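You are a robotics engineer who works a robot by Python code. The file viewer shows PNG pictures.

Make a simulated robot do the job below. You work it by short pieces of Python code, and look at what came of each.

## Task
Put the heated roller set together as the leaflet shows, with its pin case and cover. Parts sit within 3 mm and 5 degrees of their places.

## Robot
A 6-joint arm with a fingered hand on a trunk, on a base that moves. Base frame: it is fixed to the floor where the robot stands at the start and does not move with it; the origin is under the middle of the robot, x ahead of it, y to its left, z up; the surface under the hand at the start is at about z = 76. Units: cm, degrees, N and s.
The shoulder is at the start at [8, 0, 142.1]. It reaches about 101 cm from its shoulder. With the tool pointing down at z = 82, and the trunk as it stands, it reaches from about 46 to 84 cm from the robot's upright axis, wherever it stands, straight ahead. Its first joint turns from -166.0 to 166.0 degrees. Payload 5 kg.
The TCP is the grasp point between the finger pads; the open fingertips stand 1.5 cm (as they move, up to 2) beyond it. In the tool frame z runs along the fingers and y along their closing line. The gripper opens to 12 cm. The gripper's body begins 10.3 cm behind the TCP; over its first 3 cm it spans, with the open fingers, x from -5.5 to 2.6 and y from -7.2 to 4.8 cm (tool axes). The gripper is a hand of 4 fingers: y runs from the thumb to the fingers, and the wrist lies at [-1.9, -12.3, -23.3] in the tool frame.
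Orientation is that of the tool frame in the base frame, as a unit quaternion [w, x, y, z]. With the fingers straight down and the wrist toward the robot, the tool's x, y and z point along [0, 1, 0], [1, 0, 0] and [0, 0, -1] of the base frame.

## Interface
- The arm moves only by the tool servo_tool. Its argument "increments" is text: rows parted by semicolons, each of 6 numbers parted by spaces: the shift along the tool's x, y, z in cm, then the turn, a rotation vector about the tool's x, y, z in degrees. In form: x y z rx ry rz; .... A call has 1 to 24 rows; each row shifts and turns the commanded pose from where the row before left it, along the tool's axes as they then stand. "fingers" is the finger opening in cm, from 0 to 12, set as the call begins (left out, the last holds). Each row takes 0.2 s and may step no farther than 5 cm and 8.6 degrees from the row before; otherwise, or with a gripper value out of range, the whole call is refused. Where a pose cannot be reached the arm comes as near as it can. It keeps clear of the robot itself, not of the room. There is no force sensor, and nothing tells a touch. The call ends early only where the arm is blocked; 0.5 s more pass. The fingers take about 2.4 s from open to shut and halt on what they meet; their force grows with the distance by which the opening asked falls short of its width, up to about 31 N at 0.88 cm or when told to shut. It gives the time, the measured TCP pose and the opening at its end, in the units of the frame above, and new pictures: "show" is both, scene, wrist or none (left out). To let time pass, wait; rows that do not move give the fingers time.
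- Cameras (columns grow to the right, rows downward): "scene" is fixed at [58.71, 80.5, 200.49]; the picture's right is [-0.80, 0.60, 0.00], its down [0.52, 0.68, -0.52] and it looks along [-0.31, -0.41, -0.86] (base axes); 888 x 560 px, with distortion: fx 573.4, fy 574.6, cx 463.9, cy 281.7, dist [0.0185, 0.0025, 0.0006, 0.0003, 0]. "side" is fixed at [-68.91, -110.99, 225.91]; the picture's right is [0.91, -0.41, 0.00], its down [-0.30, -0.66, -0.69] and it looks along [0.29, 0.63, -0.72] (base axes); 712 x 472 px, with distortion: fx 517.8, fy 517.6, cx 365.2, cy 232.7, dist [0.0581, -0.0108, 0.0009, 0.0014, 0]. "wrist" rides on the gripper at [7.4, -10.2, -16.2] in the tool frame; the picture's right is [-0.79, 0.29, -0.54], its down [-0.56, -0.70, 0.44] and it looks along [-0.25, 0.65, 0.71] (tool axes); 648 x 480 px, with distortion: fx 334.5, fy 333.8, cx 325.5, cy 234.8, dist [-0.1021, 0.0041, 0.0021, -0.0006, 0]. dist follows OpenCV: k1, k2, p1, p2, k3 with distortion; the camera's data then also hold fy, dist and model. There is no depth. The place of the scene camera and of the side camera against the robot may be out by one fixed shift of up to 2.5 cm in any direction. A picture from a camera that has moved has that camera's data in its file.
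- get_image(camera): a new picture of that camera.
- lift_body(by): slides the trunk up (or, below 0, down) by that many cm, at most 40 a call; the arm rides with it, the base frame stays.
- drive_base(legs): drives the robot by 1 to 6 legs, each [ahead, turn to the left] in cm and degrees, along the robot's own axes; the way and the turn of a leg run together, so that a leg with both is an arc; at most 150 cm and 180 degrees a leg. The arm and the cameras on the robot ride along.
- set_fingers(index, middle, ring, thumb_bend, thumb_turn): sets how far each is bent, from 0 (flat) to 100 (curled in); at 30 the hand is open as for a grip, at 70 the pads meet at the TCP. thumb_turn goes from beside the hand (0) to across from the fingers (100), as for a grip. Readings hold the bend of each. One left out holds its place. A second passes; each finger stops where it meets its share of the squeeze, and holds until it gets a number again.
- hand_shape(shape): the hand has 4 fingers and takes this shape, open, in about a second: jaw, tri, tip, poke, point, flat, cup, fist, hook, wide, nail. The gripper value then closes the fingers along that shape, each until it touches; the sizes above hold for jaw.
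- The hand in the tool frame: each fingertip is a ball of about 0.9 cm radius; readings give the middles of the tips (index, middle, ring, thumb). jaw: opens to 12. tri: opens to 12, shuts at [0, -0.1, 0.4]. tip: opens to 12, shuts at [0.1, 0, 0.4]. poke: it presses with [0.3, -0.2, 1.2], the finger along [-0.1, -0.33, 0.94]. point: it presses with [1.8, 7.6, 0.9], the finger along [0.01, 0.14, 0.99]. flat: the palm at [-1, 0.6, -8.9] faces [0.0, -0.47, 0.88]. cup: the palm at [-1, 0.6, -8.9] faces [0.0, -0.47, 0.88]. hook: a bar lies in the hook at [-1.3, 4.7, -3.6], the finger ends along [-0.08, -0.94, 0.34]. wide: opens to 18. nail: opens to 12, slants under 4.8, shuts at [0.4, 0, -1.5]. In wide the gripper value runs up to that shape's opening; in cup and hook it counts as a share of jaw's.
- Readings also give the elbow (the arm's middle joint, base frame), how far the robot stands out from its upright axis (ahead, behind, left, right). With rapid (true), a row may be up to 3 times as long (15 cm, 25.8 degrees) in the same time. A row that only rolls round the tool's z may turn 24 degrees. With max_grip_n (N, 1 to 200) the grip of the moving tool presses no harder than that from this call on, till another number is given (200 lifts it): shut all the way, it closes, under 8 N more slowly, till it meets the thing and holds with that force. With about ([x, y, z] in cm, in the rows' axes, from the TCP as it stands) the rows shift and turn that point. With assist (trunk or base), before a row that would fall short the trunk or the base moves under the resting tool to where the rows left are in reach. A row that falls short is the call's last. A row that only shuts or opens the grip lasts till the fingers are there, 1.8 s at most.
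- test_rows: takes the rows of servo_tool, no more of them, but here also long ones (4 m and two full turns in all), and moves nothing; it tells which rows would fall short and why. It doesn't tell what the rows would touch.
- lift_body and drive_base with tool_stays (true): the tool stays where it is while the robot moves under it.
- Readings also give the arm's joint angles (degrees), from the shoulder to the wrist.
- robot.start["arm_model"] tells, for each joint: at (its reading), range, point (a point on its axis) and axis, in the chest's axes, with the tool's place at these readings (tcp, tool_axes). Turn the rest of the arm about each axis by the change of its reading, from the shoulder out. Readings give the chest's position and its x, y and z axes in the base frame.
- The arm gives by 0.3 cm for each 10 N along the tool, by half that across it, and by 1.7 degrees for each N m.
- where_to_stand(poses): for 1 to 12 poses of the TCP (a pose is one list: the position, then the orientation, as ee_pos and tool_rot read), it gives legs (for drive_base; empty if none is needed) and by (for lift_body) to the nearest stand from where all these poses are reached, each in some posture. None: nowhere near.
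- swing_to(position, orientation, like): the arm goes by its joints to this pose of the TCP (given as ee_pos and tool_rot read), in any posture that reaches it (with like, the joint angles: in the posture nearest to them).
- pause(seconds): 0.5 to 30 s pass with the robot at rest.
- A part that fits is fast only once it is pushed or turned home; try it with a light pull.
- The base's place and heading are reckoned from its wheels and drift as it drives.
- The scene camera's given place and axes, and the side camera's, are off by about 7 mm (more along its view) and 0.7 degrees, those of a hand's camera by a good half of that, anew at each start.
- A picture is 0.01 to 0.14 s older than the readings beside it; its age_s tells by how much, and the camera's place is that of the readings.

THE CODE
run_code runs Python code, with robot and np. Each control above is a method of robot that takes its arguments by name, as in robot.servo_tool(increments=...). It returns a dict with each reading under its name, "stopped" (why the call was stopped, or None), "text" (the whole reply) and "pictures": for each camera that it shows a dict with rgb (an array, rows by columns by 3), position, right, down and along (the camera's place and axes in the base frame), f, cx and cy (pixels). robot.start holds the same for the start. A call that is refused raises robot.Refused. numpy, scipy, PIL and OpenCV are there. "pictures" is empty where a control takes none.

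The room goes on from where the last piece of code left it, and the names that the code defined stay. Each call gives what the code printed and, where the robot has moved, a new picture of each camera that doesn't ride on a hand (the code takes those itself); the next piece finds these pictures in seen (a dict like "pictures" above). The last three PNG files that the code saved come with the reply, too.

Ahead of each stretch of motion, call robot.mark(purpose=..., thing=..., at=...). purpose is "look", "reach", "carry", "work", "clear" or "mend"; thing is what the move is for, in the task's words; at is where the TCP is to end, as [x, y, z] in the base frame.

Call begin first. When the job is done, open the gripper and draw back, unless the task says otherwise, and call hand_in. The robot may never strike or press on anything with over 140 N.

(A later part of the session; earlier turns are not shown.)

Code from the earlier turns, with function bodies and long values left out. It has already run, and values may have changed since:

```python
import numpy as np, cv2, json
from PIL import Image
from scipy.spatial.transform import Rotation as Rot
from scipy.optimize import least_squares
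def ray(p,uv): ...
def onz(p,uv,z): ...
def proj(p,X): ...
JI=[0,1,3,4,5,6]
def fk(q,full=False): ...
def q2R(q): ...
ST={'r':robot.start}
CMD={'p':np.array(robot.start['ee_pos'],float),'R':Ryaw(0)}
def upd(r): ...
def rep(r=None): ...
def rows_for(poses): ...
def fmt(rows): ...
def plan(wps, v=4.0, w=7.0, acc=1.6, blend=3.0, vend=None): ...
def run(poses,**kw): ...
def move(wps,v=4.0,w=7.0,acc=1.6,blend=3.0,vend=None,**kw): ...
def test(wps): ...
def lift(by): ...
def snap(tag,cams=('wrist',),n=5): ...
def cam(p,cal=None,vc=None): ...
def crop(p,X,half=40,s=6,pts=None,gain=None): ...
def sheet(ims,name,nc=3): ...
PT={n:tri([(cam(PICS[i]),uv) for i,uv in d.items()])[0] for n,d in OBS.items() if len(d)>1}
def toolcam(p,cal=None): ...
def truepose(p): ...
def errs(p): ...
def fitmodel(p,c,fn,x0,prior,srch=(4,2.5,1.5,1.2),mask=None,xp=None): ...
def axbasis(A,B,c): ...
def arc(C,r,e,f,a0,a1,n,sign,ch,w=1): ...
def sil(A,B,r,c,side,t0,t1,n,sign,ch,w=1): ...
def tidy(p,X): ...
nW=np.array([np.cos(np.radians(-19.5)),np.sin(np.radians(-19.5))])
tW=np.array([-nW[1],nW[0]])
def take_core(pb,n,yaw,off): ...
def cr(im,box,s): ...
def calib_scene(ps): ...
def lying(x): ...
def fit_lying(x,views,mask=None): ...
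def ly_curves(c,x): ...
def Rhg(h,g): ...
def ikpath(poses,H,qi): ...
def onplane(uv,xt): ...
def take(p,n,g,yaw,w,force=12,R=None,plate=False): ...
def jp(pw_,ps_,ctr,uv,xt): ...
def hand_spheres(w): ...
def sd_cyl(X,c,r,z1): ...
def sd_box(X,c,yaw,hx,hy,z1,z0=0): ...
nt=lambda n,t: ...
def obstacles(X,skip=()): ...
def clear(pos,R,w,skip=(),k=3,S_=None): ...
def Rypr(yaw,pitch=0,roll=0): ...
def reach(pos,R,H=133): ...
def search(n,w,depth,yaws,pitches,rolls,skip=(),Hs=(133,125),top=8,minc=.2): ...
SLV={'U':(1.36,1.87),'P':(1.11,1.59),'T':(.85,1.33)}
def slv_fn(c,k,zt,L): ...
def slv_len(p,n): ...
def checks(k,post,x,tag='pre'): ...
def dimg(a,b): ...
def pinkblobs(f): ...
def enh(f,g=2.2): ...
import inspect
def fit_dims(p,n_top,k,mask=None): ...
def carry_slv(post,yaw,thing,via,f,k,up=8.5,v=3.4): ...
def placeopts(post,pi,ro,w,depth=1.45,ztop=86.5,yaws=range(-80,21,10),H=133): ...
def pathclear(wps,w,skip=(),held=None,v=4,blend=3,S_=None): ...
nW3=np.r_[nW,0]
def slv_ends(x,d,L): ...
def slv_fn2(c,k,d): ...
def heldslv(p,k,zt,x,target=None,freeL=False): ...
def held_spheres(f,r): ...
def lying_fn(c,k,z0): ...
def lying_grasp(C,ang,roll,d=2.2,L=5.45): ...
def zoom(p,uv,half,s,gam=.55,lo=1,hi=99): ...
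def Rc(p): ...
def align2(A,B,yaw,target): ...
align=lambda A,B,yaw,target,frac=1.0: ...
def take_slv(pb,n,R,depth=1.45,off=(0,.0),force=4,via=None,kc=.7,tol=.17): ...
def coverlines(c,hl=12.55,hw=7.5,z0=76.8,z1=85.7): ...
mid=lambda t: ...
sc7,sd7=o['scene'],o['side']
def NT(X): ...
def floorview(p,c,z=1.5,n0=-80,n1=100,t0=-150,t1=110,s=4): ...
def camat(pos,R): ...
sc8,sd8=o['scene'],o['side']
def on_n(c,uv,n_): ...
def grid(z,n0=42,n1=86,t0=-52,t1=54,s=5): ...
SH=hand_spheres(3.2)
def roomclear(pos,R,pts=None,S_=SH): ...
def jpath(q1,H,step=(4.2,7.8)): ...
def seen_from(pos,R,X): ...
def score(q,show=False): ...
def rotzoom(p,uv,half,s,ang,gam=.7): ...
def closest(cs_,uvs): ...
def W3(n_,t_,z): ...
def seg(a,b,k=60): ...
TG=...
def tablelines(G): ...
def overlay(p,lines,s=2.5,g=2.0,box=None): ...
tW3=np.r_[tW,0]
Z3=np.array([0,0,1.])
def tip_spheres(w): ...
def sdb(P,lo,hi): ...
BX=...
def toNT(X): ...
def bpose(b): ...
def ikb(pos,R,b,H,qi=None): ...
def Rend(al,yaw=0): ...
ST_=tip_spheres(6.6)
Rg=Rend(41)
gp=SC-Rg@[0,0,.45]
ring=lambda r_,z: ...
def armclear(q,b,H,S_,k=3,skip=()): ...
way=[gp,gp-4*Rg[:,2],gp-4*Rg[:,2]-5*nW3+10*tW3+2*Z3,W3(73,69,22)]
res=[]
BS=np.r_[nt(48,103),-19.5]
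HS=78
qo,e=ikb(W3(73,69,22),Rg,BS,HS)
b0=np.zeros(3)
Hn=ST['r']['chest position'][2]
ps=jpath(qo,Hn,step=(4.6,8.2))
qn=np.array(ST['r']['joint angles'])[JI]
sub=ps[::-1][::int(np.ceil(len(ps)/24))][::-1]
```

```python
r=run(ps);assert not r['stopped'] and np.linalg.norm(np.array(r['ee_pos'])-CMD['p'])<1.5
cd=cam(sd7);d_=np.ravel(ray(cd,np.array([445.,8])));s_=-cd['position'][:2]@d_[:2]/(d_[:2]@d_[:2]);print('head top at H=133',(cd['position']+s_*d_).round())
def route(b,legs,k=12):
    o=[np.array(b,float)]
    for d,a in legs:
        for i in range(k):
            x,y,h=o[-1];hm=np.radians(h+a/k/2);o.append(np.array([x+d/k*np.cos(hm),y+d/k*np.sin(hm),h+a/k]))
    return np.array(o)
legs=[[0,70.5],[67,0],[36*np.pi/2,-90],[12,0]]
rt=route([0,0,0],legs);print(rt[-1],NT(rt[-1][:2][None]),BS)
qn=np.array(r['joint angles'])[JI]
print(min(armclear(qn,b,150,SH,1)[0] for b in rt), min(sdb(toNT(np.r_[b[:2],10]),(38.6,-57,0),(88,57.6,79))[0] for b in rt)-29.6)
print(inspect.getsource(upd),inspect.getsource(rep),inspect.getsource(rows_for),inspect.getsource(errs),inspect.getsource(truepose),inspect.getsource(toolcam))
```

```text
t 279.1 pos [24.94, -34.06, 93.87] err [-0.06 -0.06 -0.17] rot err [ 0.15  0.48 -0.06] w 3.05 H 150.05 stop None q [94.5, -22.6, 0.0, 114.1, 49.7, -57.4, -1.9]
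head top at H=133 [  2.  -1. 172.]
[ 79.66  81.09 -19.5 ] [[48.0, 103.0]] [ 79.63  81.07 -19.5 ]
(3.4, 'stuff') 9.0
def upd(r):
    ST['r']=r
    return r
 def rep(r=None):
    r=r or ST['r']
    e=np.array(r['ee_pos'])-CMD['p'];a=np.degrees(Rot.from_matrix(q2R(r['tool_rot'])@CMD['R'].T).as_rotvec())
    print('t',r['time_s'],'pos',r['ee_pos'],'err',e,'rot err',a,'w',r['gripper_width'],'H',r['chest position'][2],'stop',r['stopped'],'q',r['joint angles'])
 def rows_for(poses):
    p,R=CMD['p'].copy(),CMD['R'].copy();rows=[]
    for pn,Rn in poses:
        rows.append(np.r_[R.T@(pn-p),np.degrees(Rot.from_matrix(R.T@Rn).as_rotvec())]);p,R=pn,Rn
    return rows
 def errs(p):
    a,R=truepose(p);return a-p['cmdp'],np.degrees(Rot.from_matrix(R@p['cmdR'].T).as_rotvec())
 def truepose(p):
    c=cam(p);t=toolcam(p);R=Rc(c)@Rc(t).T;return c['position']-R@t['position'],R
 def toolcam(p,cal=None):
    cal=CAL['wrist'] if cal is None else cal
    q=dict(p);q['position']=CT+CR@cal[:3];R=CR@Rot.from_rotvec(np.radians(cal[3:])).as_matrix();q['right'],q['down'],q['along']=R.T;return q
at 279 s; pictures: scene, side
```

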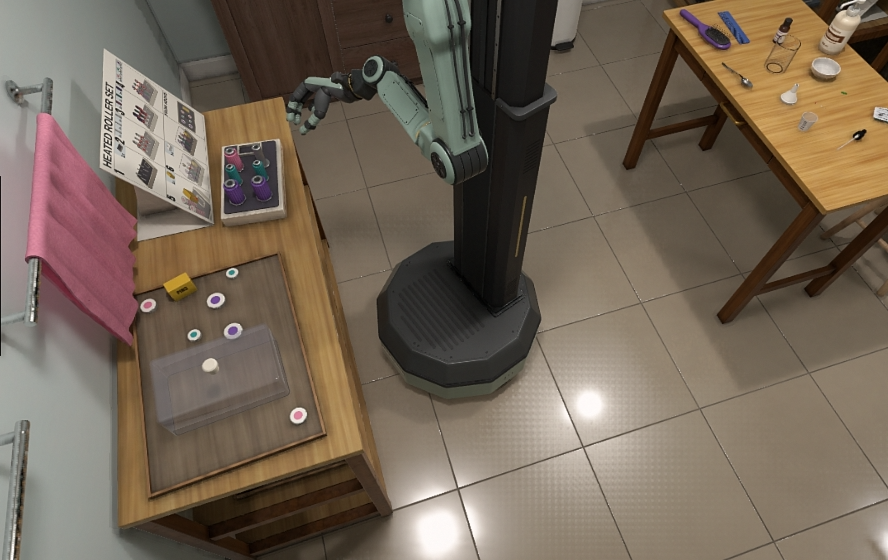

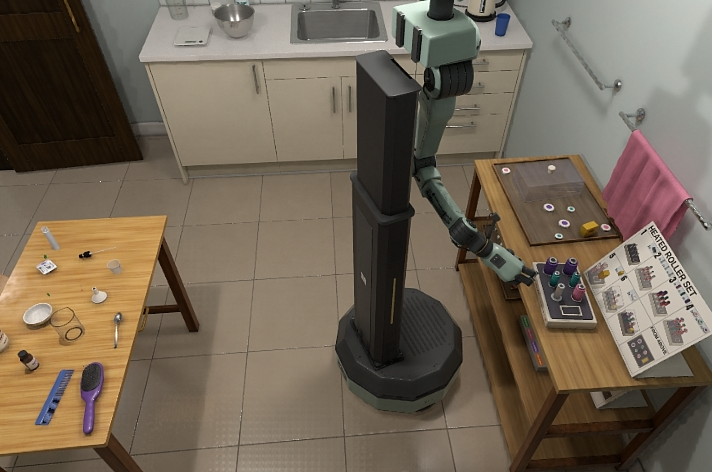

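```python
def drive(legs):
    r0=ST['r'];T0,R0=bpose(np.array(r0['robot x, y, heading'],float));pr,Rr=R0.T@(CMD['p']-T0),R0.T@CMD['R']
    r=upd(robot.drive_base(legs=[[float(a),float(b)] for a,b in legs]));T1,R1=bpose(np.array(r['robot x, y, heading'],float))
    CMD['p'],CMD['R']=T1+R1@pr,R1@Rr;print(r['robot x, y, heading'],r['stopped']);rep();return r
robot.mark(purpose='mend',thing='lost pink sleeve',at=tidy(0,W3(73,69,94)))
r=drive(legs)
pv=snap('left end high',n=8)
Image.fromarray(overlay(pv,[np.vstack([seg((38.8,57.3,76.15),(87.6,57.1,76.15)),seg((87.6,57.1,76.15),(87.6,0,76.15))]),np.array([PT[k] for k in('knob','capP2','capU1','capU2','capT2')]),tablelines(TG)[2]],2.4)).save('a.png')
```

```text
[79.05, 77.4, -21.1] None
t 292.6 pos [89.56, 35.78, 94.01] err [-0.54 -0.88 -0.03] rot err [ 0.1   0.29 -0.41] w 3.05 H 149.9 stop None q [94.6, -22.7, 0.0, 114.1, 50.0, -57.2, -2.2]
at 293 s; pictures: scene, side, a.png
```

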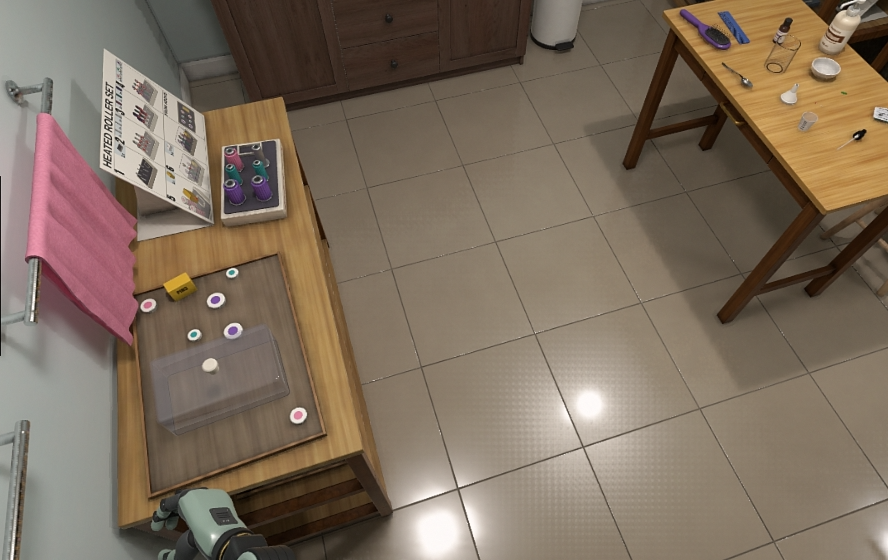

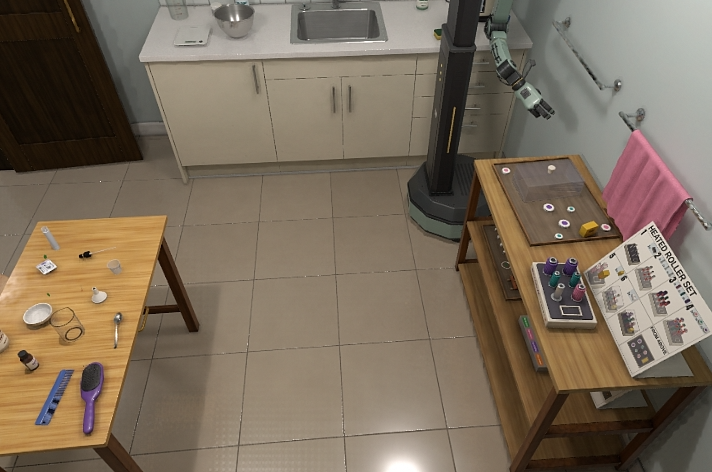

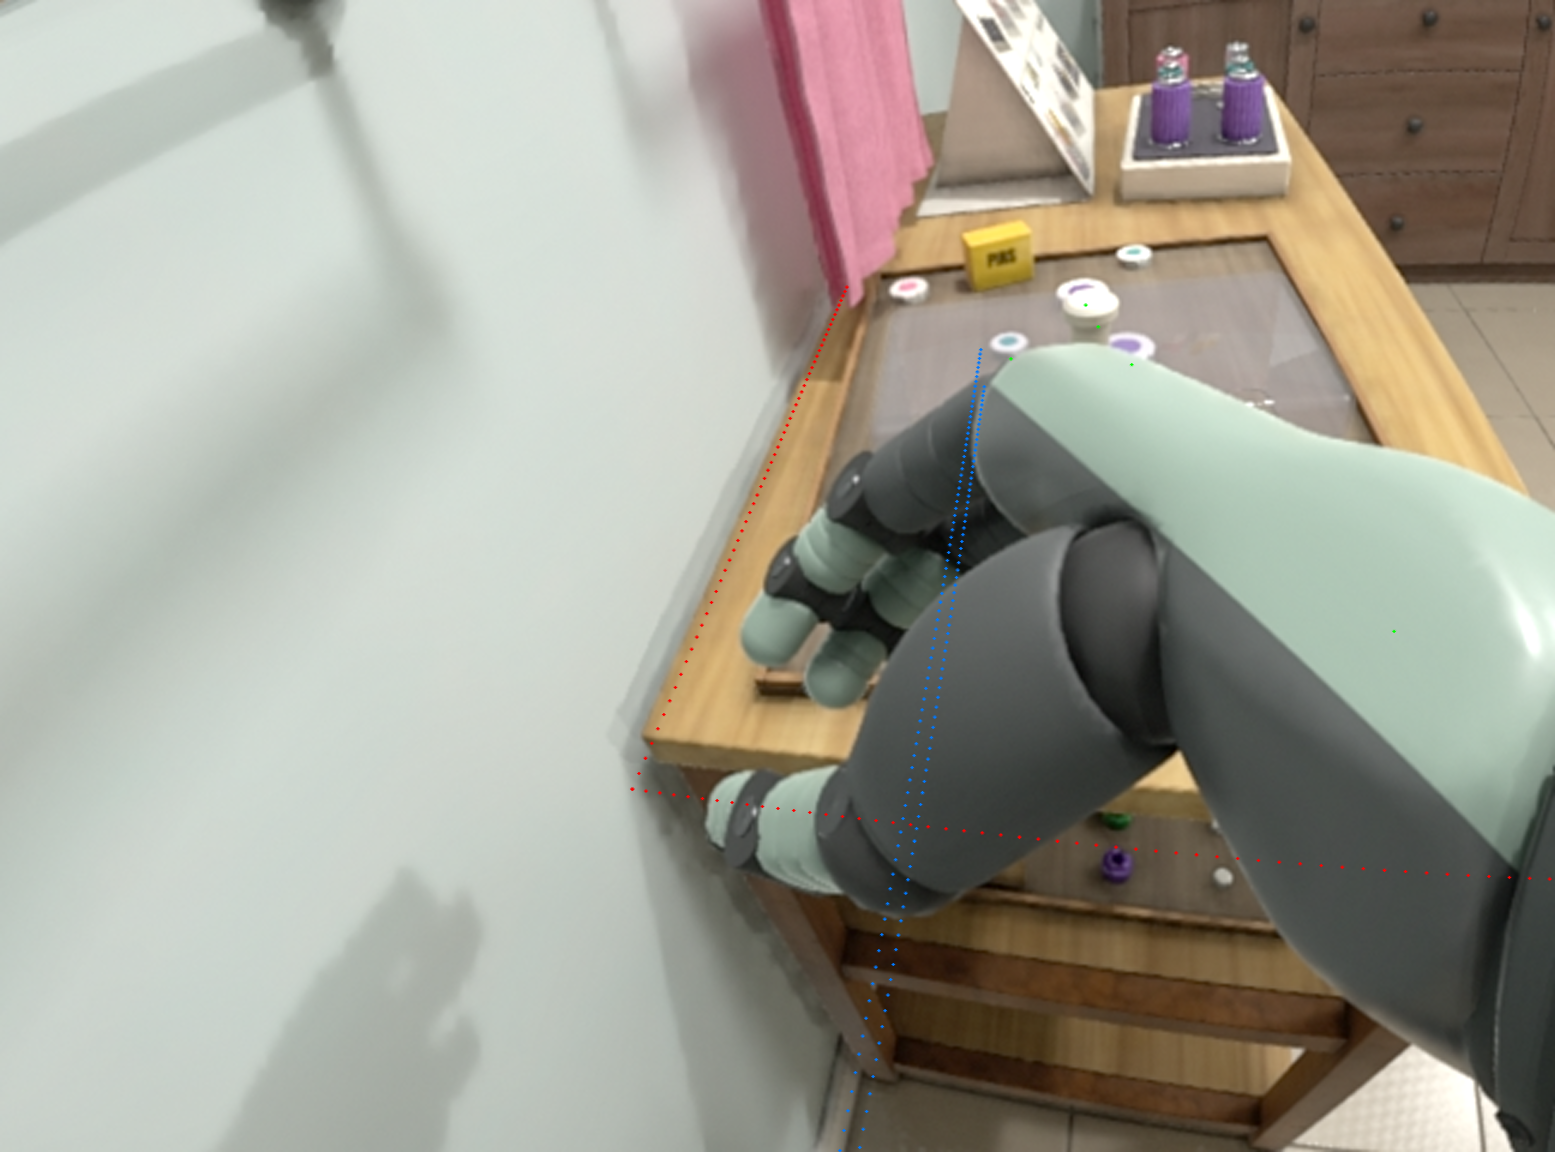

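```python
print(ST['r']['text']);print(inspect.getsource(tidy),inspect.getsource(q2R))
FIX={'T':np.zeros(3),'R':np.eye(3)}
def R2q(R): x,y,z,w=Rot.from_matrix(R).as_quat();return [w,x,y,z]
def upd(r):
    r=dict(r)
    if 'raw' not in r: r['raw']={k:r[k] for k in('ee_pos','tool_rot','chest position','chest axes','elbow')}
    w=r['raw'];F=lambda x:(FIX['R']@np.array(x,float)+FIX['T']).round(2).tolist()
    r['ee_pos']=F(w['ee_pos']);r['chest position']=F(w['chest position']);r['elbow']=F(w['elbow']);r['tool_rot']=R2q(FIX['R']@q2R(w['tool_rot']));r['chest axes']=(np.array(w['chest axes'])@FIX['R'].T).tolist()
    ST['r']=r;return r
_snap0=snap if not getattr(snap,'fixed',0) else _snap0
def snap(tag,cams=('wrist',),n=5):
    o=_snap0(tag,cams,n)
    for p_ in ([o] if len(cams)==1 else o.values()):
        if p_['cam']=='wrist':
            p_['position']=FIX['R']@np.array(p_['position'],float)+FIX['T']
            for k in('right','down','along'): p_[k]=FIX['R']@np.array(p_[k],float)
    return o
snap.fixed=1
def tidy(_,x): return [round(float(v),1) for v in FIX['R'].T@(np.array(x,float)-FIX['T'])]
def chestpose(): r=ST['r'];A=np.array(r['chest axes']);return np.r_[r['chest position'][:2],np.degrees(np.arctan2(A[0,1],A[0,0]))]
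def refix(d,pics=()):
    # d=(dx,dy,dz,dyaw) about the TCP: move my world reading of the robot
    e=np.array(ST['r']['ee_pos'],float);dR=Rot.from_euler('z',d[3],degrees=True).as_matrix();dT=e-dR@e+np.array(d[:3])
    FIX['T'],FIX['R']=dR@FIX['T']+dT,dR@FIX['R'];CMD['p'],CMD['R']=dR@CMD['p']+dT,dR@CMD['R'];upd(ST['r'])
    for p_ in pics:
        for k in('position','ee','cmdp'): p_[k]=dR@np.array(p_[k],float)+dT
        for k in('right','down','along','eR','cmdR'): p_[k]=dR@np.array(p_[k],float)
def drive(legs):
    T0,R0=bpose(chestpose());pr,Rr=R0.T@(CMD['p']-T0),R0.T@CMD['R']
    r=upd(robot.drive_base(legs=[[float(a),float(b)] for a,b in legs]));T1,R1=bpose(chestpose())
    CMD['p'],CMD['R']=T1+R1@pr,R1@Rr;print(chestpose(),r['stopped']);rep();return r
upd(ST['r']);T1,R1=bpose(chestpose());CMD['p'],CMD['R']=T1+R1@ps[-1][0],R1@ps[-1][1];rep()
pv['cmdp'],pv['cmdR']=CMD['p'].copy(),CMD['R'].copy()
def centroid(p,uv,r=4,score=lambda f:f[...,0]-f[...,1]):
    u,v=int(round(uv[0])),int(round(uv[1]));f_=p['f32'][v-r:v+r+1,u-r:u+r+1];s_=score(f_);s_=np.clip(s_-(s_.max()+s_.min())/2,0,None);yy,xx=np.mgrid[v-r:v+r+1,u-r:u+r+1];return np.array([(xx*s_).sum(),(yy*s_).sum()])/s_.sum()
f2p=lambda x,y:np.array([(x+.5)/2.4-.5,(y+.5)/2.4-.5])
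obs_=[(PT['capP1'],centroid(pv,f2p(909,287),5)),(PT['capT1'],centroid(pv,f2p(1134,253),4,lambda f:f[...,1]-f[...,0])),(PT['knob'],f2p(1090,303)),(W3(87.7,57.1,76.15),f2p(645,737)),
 (np.r_[PT['postU1'][:2],87.1],f2p(1242,72)),(np.r_[PT['postU2'][:2],87.1],f2p(1172,74))]
def fres(d): return np.concatenate([proj(cam(pv,vc=np.r_[d[:3],0,0,d[3]]),X)[0]-u for X,u in obs_]+[[d[2]*3]])
s=least_squares(fres,np.zeros(4));print(s.x,s.fun)
```

```text
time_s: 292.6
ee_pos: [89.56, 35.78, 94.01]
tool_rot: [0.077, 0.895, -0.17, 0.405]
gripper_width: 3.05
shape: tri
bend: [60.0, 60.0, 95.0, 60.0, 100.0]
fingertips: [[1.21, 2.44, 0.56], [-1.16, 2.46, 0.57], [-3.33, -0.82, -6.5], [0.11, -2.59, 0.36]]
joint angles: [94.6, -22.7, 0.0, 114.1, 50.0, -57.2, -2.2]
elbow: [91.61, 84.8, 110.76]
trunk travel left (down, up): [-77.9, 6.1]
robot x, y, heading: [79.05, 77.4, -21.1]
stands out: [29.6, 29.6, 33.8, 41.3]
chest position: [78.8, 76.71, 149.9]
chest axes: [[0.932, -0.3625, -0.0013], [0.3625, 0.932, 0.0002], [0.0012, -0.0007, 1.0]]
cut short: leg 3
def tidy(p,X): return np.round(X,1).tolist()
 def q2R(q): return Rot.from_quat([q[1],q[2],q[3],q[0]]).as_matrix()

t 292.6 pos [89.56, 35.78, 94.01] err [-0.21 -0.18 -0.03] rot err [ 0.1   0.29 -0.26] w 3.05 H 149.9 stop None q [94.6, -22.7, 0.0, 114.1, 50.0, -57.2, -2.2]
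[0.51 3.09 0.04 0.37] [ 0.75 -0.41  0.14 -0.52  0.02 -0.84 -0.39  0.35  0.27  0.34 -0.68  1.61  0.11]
at 293 s; pictures: none, as the robot has not moved
```

```python
refix([s.x[0],s.x[1],0,s.x[3]],[pv]);BS=chestpose();print(BS,NT(BS[:2][None]),toNT(CMD['p']))
qn=np.array(ST['r']['joint angles'])[JI]
for H in (150,135,125,110,95,85,78): print(H,armclear(qn,BS,H,SH))
robot.mark(purpose='mend',thing='lost pink sleeve',at=tidy(0,CMD['p']-[0,0,72]))
lift(-40);pm=snap('left end mid',n=8)
lift(-31);pl=snap('left end low',n=16)
Image.fromarray(overlay(pm,tablelines(TG),2.4)).save('a.png');Image.fromarray(overlay(pl,tablelines(TG),2.4,2.6)).save('b.png')
```

```text
[ 79.05  79.73 -20.88] [[47.9, 101.5]] [[72.07 66.95 94.04]]
150 [(14.5, 'top'), (14.6, 'wall'), (14.7, 'rails')]
135 [(3.9, 'top'), (11.6, 'legB'), (13.1, 'stuff')]
125 [(3.5, 'top'), (11.1, 'legB'), (13.1, 'stuff')]
110 [(6.0, 'middle'), (11.1, 'legB'), (11.7, 'top')]
95 [(4.8, 'middle'), (4.8, 'stretch'), (11.1, 'legB')]
85 [(5.3, 'stretch'), (6.1, 'middle'), (9.1, 'base')]
78 [(3.2, 'base'), (8.3, 'stretch'), (9.8, 'middle')]
t 298.0 pos [89.99, 38.92, 53.95] err [-0.3  -0.13 -0.09] rot err [ 0.06  0.29 -0.16] w 3.05 H 110.2 stop None q [94.6, -22.6, 0.0, 113.7, 50.2, -56.9, -2.5]
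t 302.4 pos [89.88, 38.78, 22.86] err [-0.41 -0.27 -0.18] rot err [ 0.06  0.29 -0.16] w 3.05 H 78.95 stop None q [94.6, -22.7, 0.0, 114.2, 50.0, -57.3, -2.1]
at 302 s; pictures: scene, side, a.png, b.png
```

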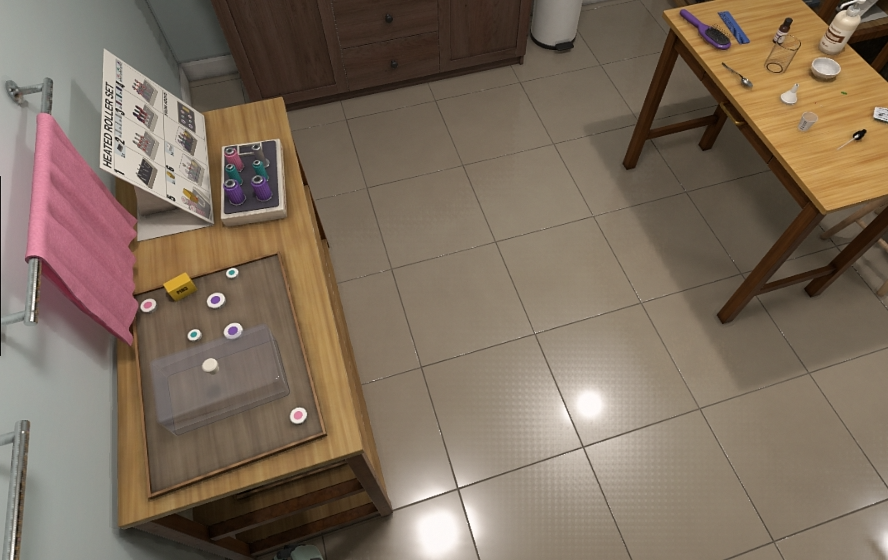

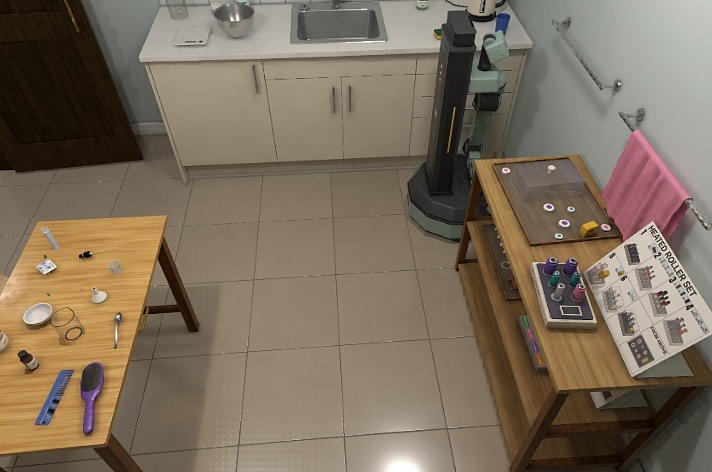

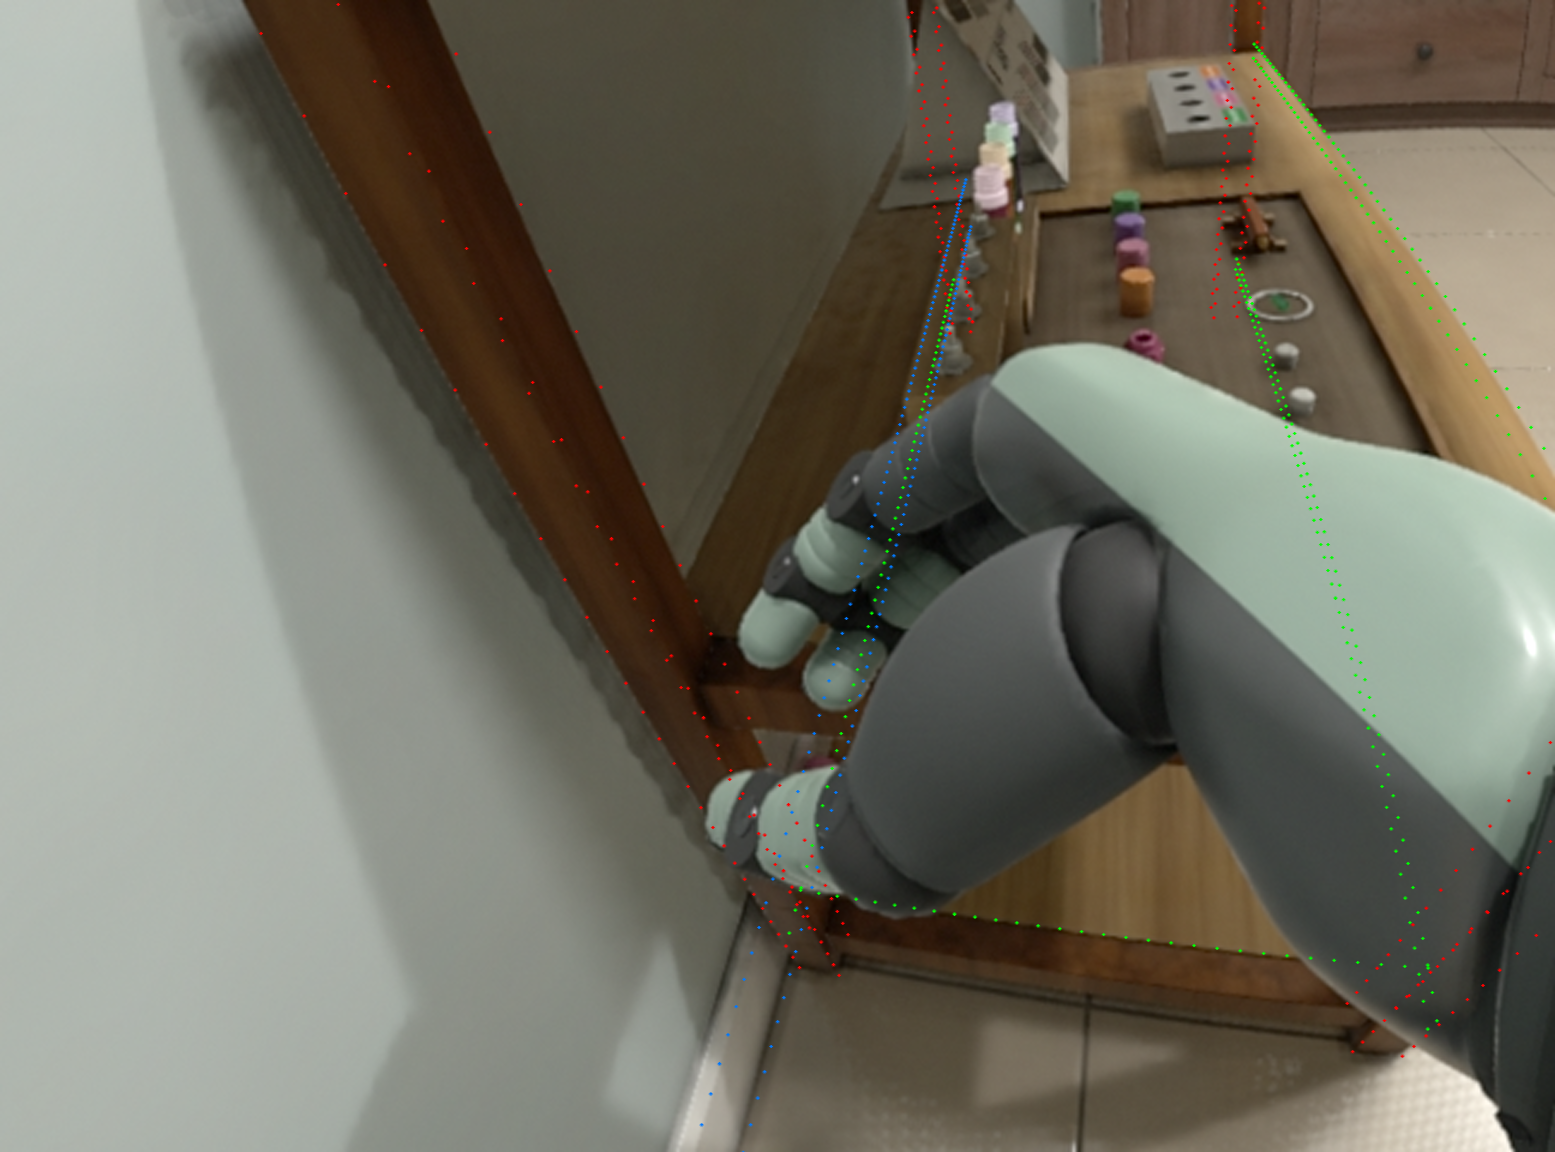

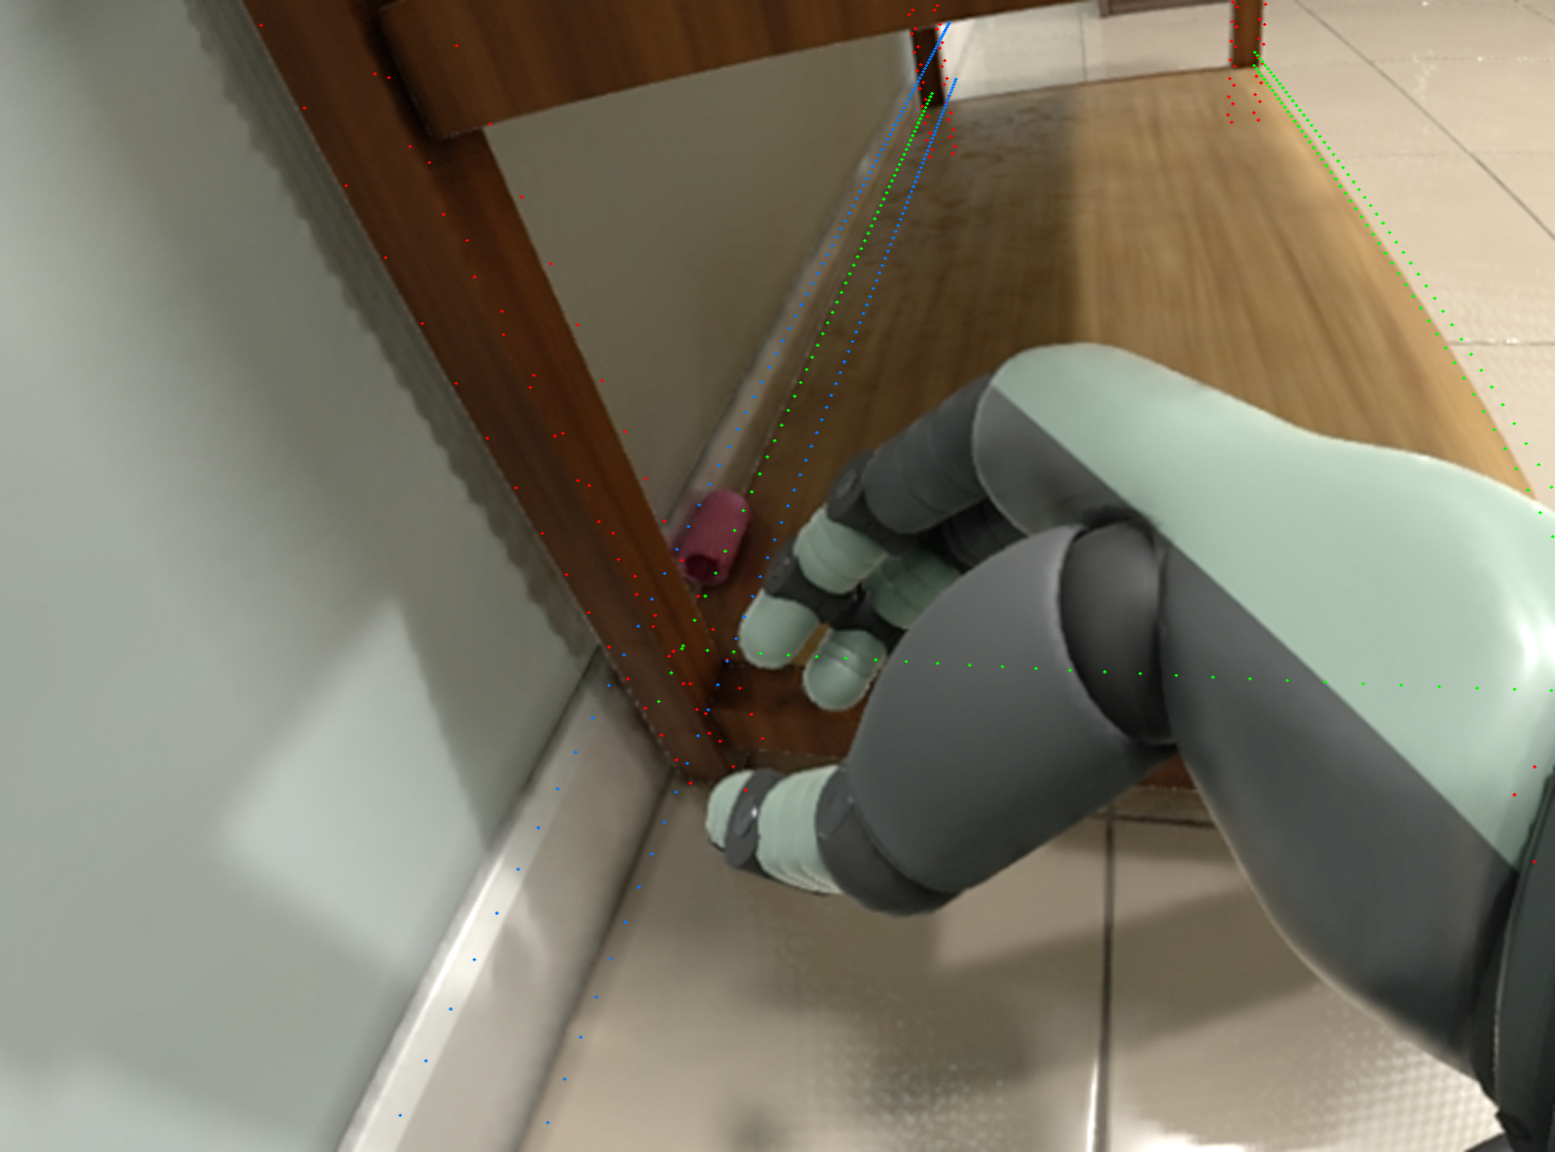

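```python
cl=cam(pl);cm=cam(pm)
def cyl_fn(c,k,L=5.45):
    rb,ro=SLV[k]
    def fn(x):
        a=np.array([np.cos(x[3])*np.cos(x[4]),np.sin(x[3])*np.cos(x[4]),np.sin(x[4])]);C=np.array(x[:3]);A,B=C+a*L/2,C-a*L/2
        if np.linalg.norm(A-c['position'])>np.linalg.norm(B-c['position']): A,B=B,A
        u,e,f=axbasis(A,B,c)
        return [arc(A,rb,e,f,0,354,60,1,'max'),arc(B,ro,e,f,-85,85,60,0,'rgb'),arc(A,ro,e,f,95,265,40,0,'rgb'),sil(A,B,ro,c,1,.1,.95,30,0,'rgb'),sil(A,B,ro,c,-1,.1,.95,30,0,'rgb')]
    return fn
u0=f2p(713,538)
for z in (8.5,9,9.5): print(z,toNT(onz(cl,u0,z)))
X0=onz(cl,u0,9.0)[0]
pl2=dict(pl);pl2['f32']=pl['f32']*2.5
for k in [k for k in pl2 if k.startswith('ch_')]: del pl2[k]
fs=fitmodel(pl2,cl,cyl_fn(cl,'P'),np.r_[X0,np.radians(70.5),0],np.array([2,2,2,.3,.01]),srch=(3,2,1.5,1.2));print(toNT(fs['x'][:3]),np.degrees(fs['x'][3:]),fs['rms'],fs['n'])
sheet([crop(pl,u0,40,10,[fs['E'],fs['M']]),zoom(pl,u0,40,10)],'a.png',2)
def vline(views):
    # vertical edge from image points in views -> (n,t)
    A=[];b=[]
    for c,pts in views:
        for u in pts:
            d=np.ravel(ray(c,f2p(*u)));m=np.array([-d[1],d[0]]);m/=np.linalg.norm(m);A.append(m);b.append(m@c['position'][:2])
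    return np.array(A),np.array(b)
for nm,pts in(('inner',[(485,130),(600,385),(720,655)]),('outer',[(222,0),(430,350),(600,645)])):
    A,b=vline([(cl,pts)])
    for t_ in (52,52.5,56,56.5): print(nm,t_,[round(float((b[i]-A[i]@tW*t_)/(A[i]@nW)),2) for i in range(3)])
def on_t(c,uv,t_):
    d=np.ravel(ray(c,f2p(*uv)));s_=(t_-c['position'][:2]@tW)/(d[:2]@tW);return toNT(c['position']+s_*d)[0].round(1)
print('stretcher',[on_t(cl,u,56.3) for u in((440,138),(800,53),(1110,0))],[on_t(cm,u,56.3) for u in((720,725),(1200,765),(700,683))])
print('leg foot',toNT(onz(cl,f2p(690,785),0)),toNT(onz(cm,f2p(790,965),0)),toNT(onz(cm,f2p(838,968),0)),'skirt foot',toNT(onz(cl,f2p(515,1150),0)),toNT(onz(cl,f2p(672,770),0)))
print(toNT(cl['position']))
```

```text
8.5 [[86.63 44.13  8.5 ]]
9 [[86.28 44.67  9.  ]]
9.5 [[85.93 45.21  9.5 ]]
[[86.75 43.66  8.24]] [71.81 -0.26] 0.18898586809133 [48, 56, 31, 30, 25]
inner 52 [84.04, 83.92, 84.02]
inner 52.5 [83.66, 83.55, 83.64]
inner 56 [81.02, 80.93, 81.01]
inner 56.5 [80.65, 80.56, 80.63]
outer 52 [92.57, 91.76, 91.94]
outer 52.5 [92.03, 91.23, 91.41]
outer 56 [88.23, 87.55, 87.69]
outer 56.5 [87.68, 87.02, 87.16]
stretcher [array([82.5, 56.3, 36.2]), array([71.1, 56.3, 36.2]), array([63.9, 56.3, 36.2])] [array([82.5, 56.3, 37.2]), array([59.2, 56.3, 37.3]), array([82.4, 56.3, 40.9])]
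leg foot [[86.53 56.76  0.  ]] [[87.44 56.57  0.  ]] [[83.18 56.05  0.  ]] skirt foot [[88.37 77.02  0.  ]] [[88.08 55.91  0.  ]]
[[64.73 77.65 39.73]]
at 302 s; pictures: a.png
```

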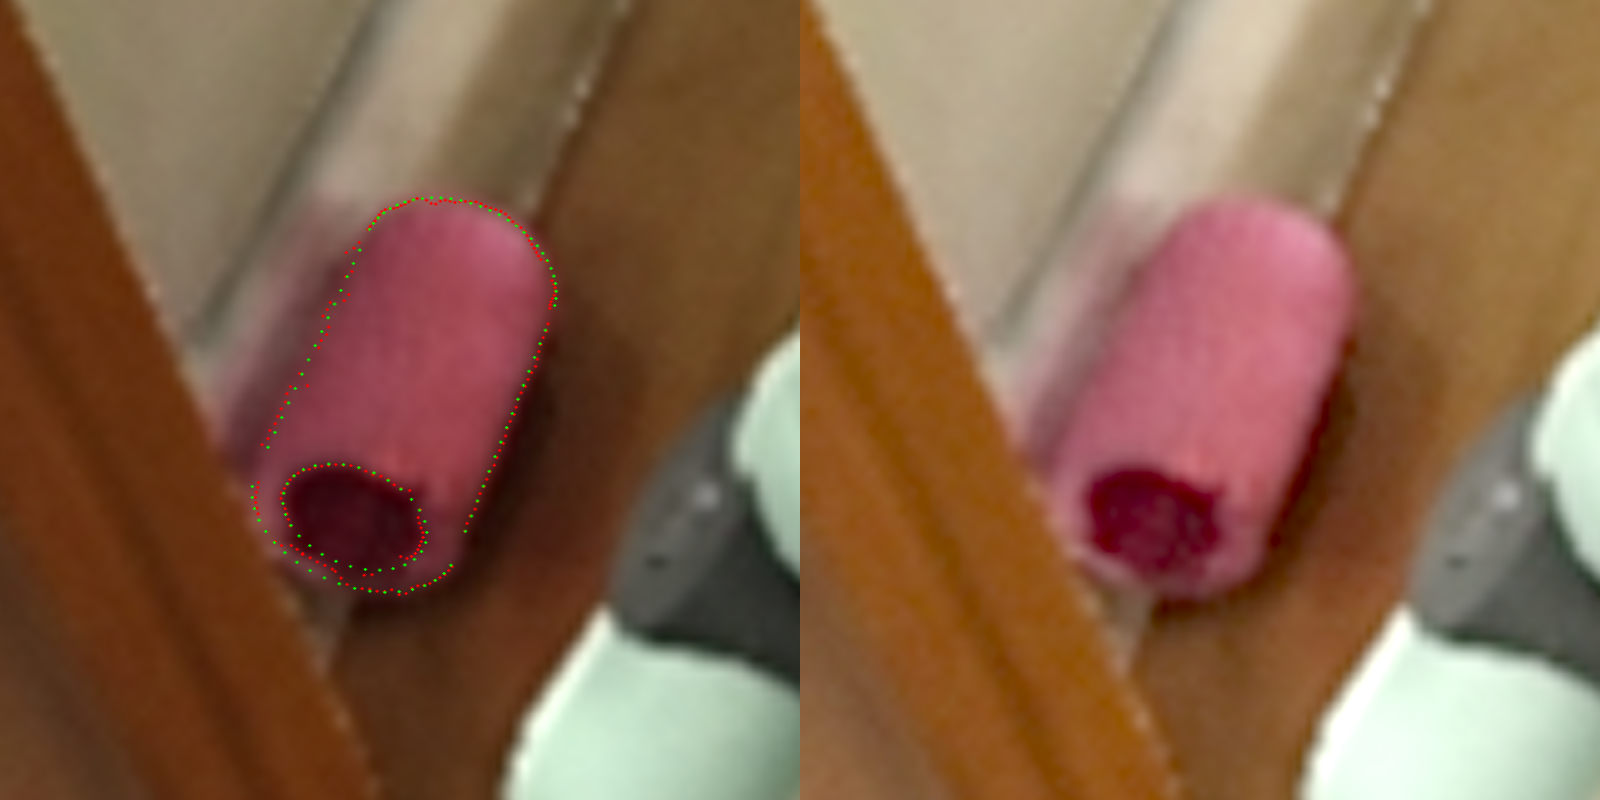

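```python
BX.update({'lower':((40,-56,3.8),(85.8,56.5,7.8)),'middle':((40,-56,38.3),(85.8,56.5,52)),'stretch':((40,52.3,36.1),(87,56.6,41)),'legB':((83.3,52.3,0),(87.6,56.7,76)),'wall':((89.2,-200,0),(99,200,300)),'skirt':((88.0,-200,0),(99,200,10.2))})
SC=W3(86.45,44.4,8.95);Rg=Rend(42);gp=SC-Rg@[0,0,.45];ST_=tip_spheres(7.2);Hn=ST['r']['chest position'][2];BS=chestpose()
def wayclear(wps,S_,H,blend=4,verbose=True):
    ps=plan(wps,v=2,blend=blend);q=np.array(ST['r']['joint angles'])[JI];best={};qs=[]
    for i,(P_,R_) in enumerate(ps):
        q,e=ikb(P_,R_,BS,H,q);qs.append(q)
        if e>.05: print('ik fail',i,e)
        for d,nm in armclear(q,BS,H,S_,6):
            if nm not in best or d<best[nm][0]: best[nm]=(d,round(i/len(ps),2))
    print(sorted((v,k) for k,v in best.items())[:7],qs[-1].round(),'max step',np.abs(np.diff(qs,axis=0)).max(0).round())
for P1 in (W3(77,56,17),W3(78,55,15.5),W3(78,57,18),W3(79,54,16)):
    wps=[(P1,Rg),(gp-4.5*Rg[:,2],Rg)];wayclear(wps,ST_,Hn)
wayclear([(W3(78,56,17),Rg),(gp-4.5*Rg[:,2],Rg),(gp,Rg)],ST_,Hn,blend=1)
test([(W3(78,56,17),Rg),(gp-4.5*Rg[:,2],Rg),(gp,Rg)])
```

```text
[((0.9, 0.47), 'base'), ((0.9, 0.8), 'legB'), ((3.3, 0.93), 'lower'), ((3.5, 0.73), 'stretch'), ((4.2, 0.93), 'skirt'), ((5.1, 0.93), 'wall'), ((5.5, 0.73), 'middle')] [ 78.  15.  57.  59. -34. -12.] max step [2. 3. 6. 2. 2. 3.]
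[((0.4, 0.47), 'base'), ((0.8, 0.8), 'legB'), ((3.3, 0.93), 'lower'), ((3.7, 0.8), 'stretch'), ((4.2, 0.93), 'skirt'), ((5.1, 0.93), 'wall'), ((5.9, 0.73), 'middle')] [ 78.  15.  57.  59. -34. -12.] max step [2. 3. 6. 2. 2. 3.]
[((0.6, 0.8), 'legB'), ((1.3, 0.47), 'base'), ((3.3, 0.93), 'lower'), ((3.4, 0.73), 'stretch'), ((4.2, 0.93), 'skirt'), ((5.1, 0.93), 'wall'), ((5.3, 0.73), 'middle')] [ 78.  15.  57.  59. -34. -12.] max step [2. 3. 6. 3. 2. 3.]
[((0.6, 0.8), 'legB'), ((0.9, 0.47), 'base'), ((3.3, 0.93), 'lower'), ((3.5, 0.8), 'stretch'), ((4.2, 0.93), 'skirt'), ((5.1, 0.93), 'wall'), ((5.6, 0.73), 'middle')] [ 78.  15.  57.  59. -34. -12.] max step [2. 3. 6. 3. 2. 3.]
[((0.5, 0.94), 'lower'), ((0.6, 0.94), 'skirt'), ((0.8, 0.71), 'legB'), ((0.9, 0.41), 'base'), ((1.8, 0.94), 'wall'), ((3.5, 0.65), 'stretch'), ((5.5, 0.65), 'middle')] [ 74.  20.  43.  70. -27. -24.] max step [2. 3. 6. 5. 3. 5.]
every row is in reach
fingertips at the last pose, as now bent (base frame): [[95.1, 7.2, 9.6], [93.6, 7.7, 7.8], [88.5, 13.1, 11.0], [96.1, 12.1, 8.9]]
at 302 s; pictures: scene, side
```

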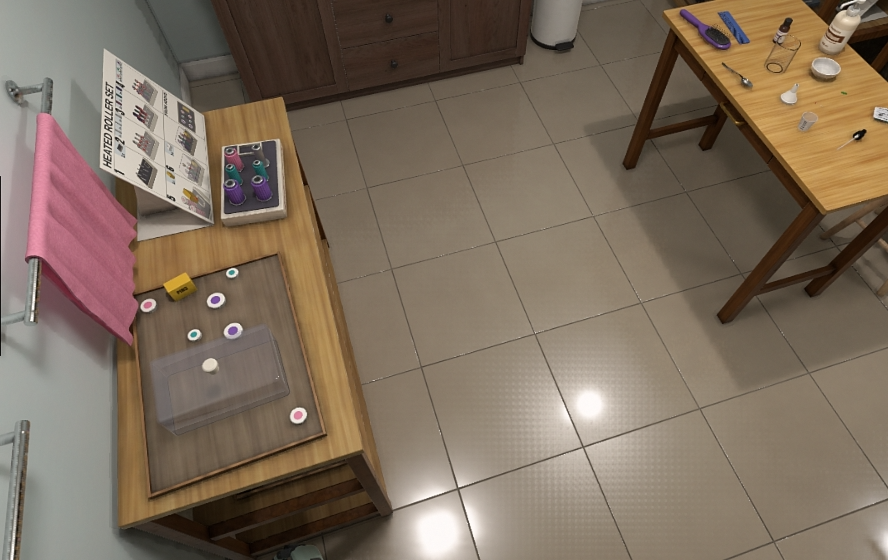

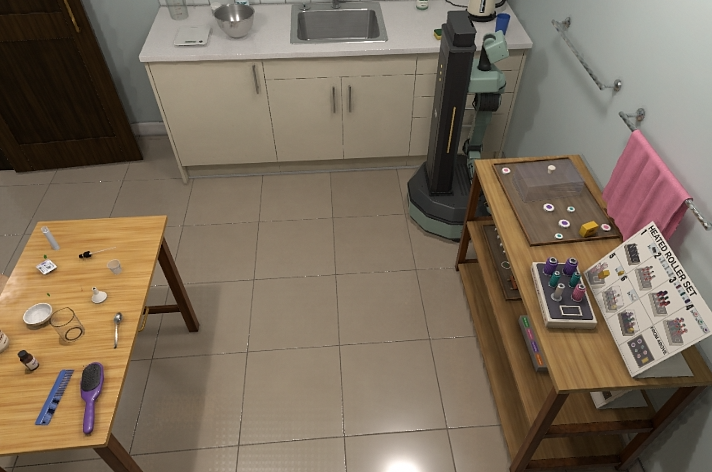

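```python
wps=[(W3(76,57,18.8),Rg),(W3(79,45.2,14.8),Rg),(gp-4.2*Rg[:,2],Rg)];wayclear(wps,tip_spheres(8),Hn,blend=2.5);test(wps)
robot.mark(purpose='mend',thing='lost pink sleeve',at=tidy(0,gp))
r=upd(robot.hand_shape(shape='tip'));rep();print(r['fingertips'])
move(wps,v=2.2,acc=.8,blend=2.5,fingers=7.3);print(ST['r']['fingertips'])
pa=snap('near lost',n=16);ca=cam(pa)
def bright(p,g):
    q=dict(p);q['f32']=p['f32']*g
    for k in [k for k in q if k.startswith('ch_')]: del q[k]
    return q
Image.fromarray(overlay(pa,[np.array([SC,SC+2.7*tW3,SC-2.7*tW3])],2.4,2.6)).save('a.png')
```

```text
[((1.5, 0.69), 'stretch'), ((1.8, 0.44), 'base'), ((1.8, 0.94), 'legB'), ((3.1, 0.94), 'lower'), ((3.6, 0.69), 'middle'), ((4.0, 0.94), 'skirt'), ((4.9, 0.94), 'wall')] [ 78.  16.  56.  59. -33. -12.] max step [2. 3. 5. 2. 3. 2.]
every row is in reach
fingertips at the last pose, as now bent (base frame): [[92.2, 8.2, 12.5], [90.7, 8.8, 10.7], [85.6, 14.2, 13.8], [93.2, 13.2, 11.7]]
t 303.3 pos [89.87, 38.77, 22.83] err [-0.42 -0.28 -0.21] rot err [ 0.1   0.29 -0.26] w 11.25 H 78.95 stop None q [94.6, -22.7, 0.0, 114.1, 50.0, -57.2, -2.1]
[[0.11, 6.58, 0.4], [-1.3, -0.49, -5.14], [-3.33, -0.82, -6.5], [0.02, -6.97, 0.33]]
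t 306.9 pos [92.55, 14.15, 11.83] err [-0.5   0.   -0.23] rot err [ 0.03  0.02 -0.3 ] w 7.2 H 78.95 stop None q [78.1, 15.6, 0.0, 55.5, 59.2, -33.2, -12.9]
[[-0.01, 4.57, 0.5], [-1.23, -0.4, -5.56], [-3.3, -0.83, -6.52], [0.05, -4.7, 0.38]]
at 307 s; pictures: scene, side, a.png
```

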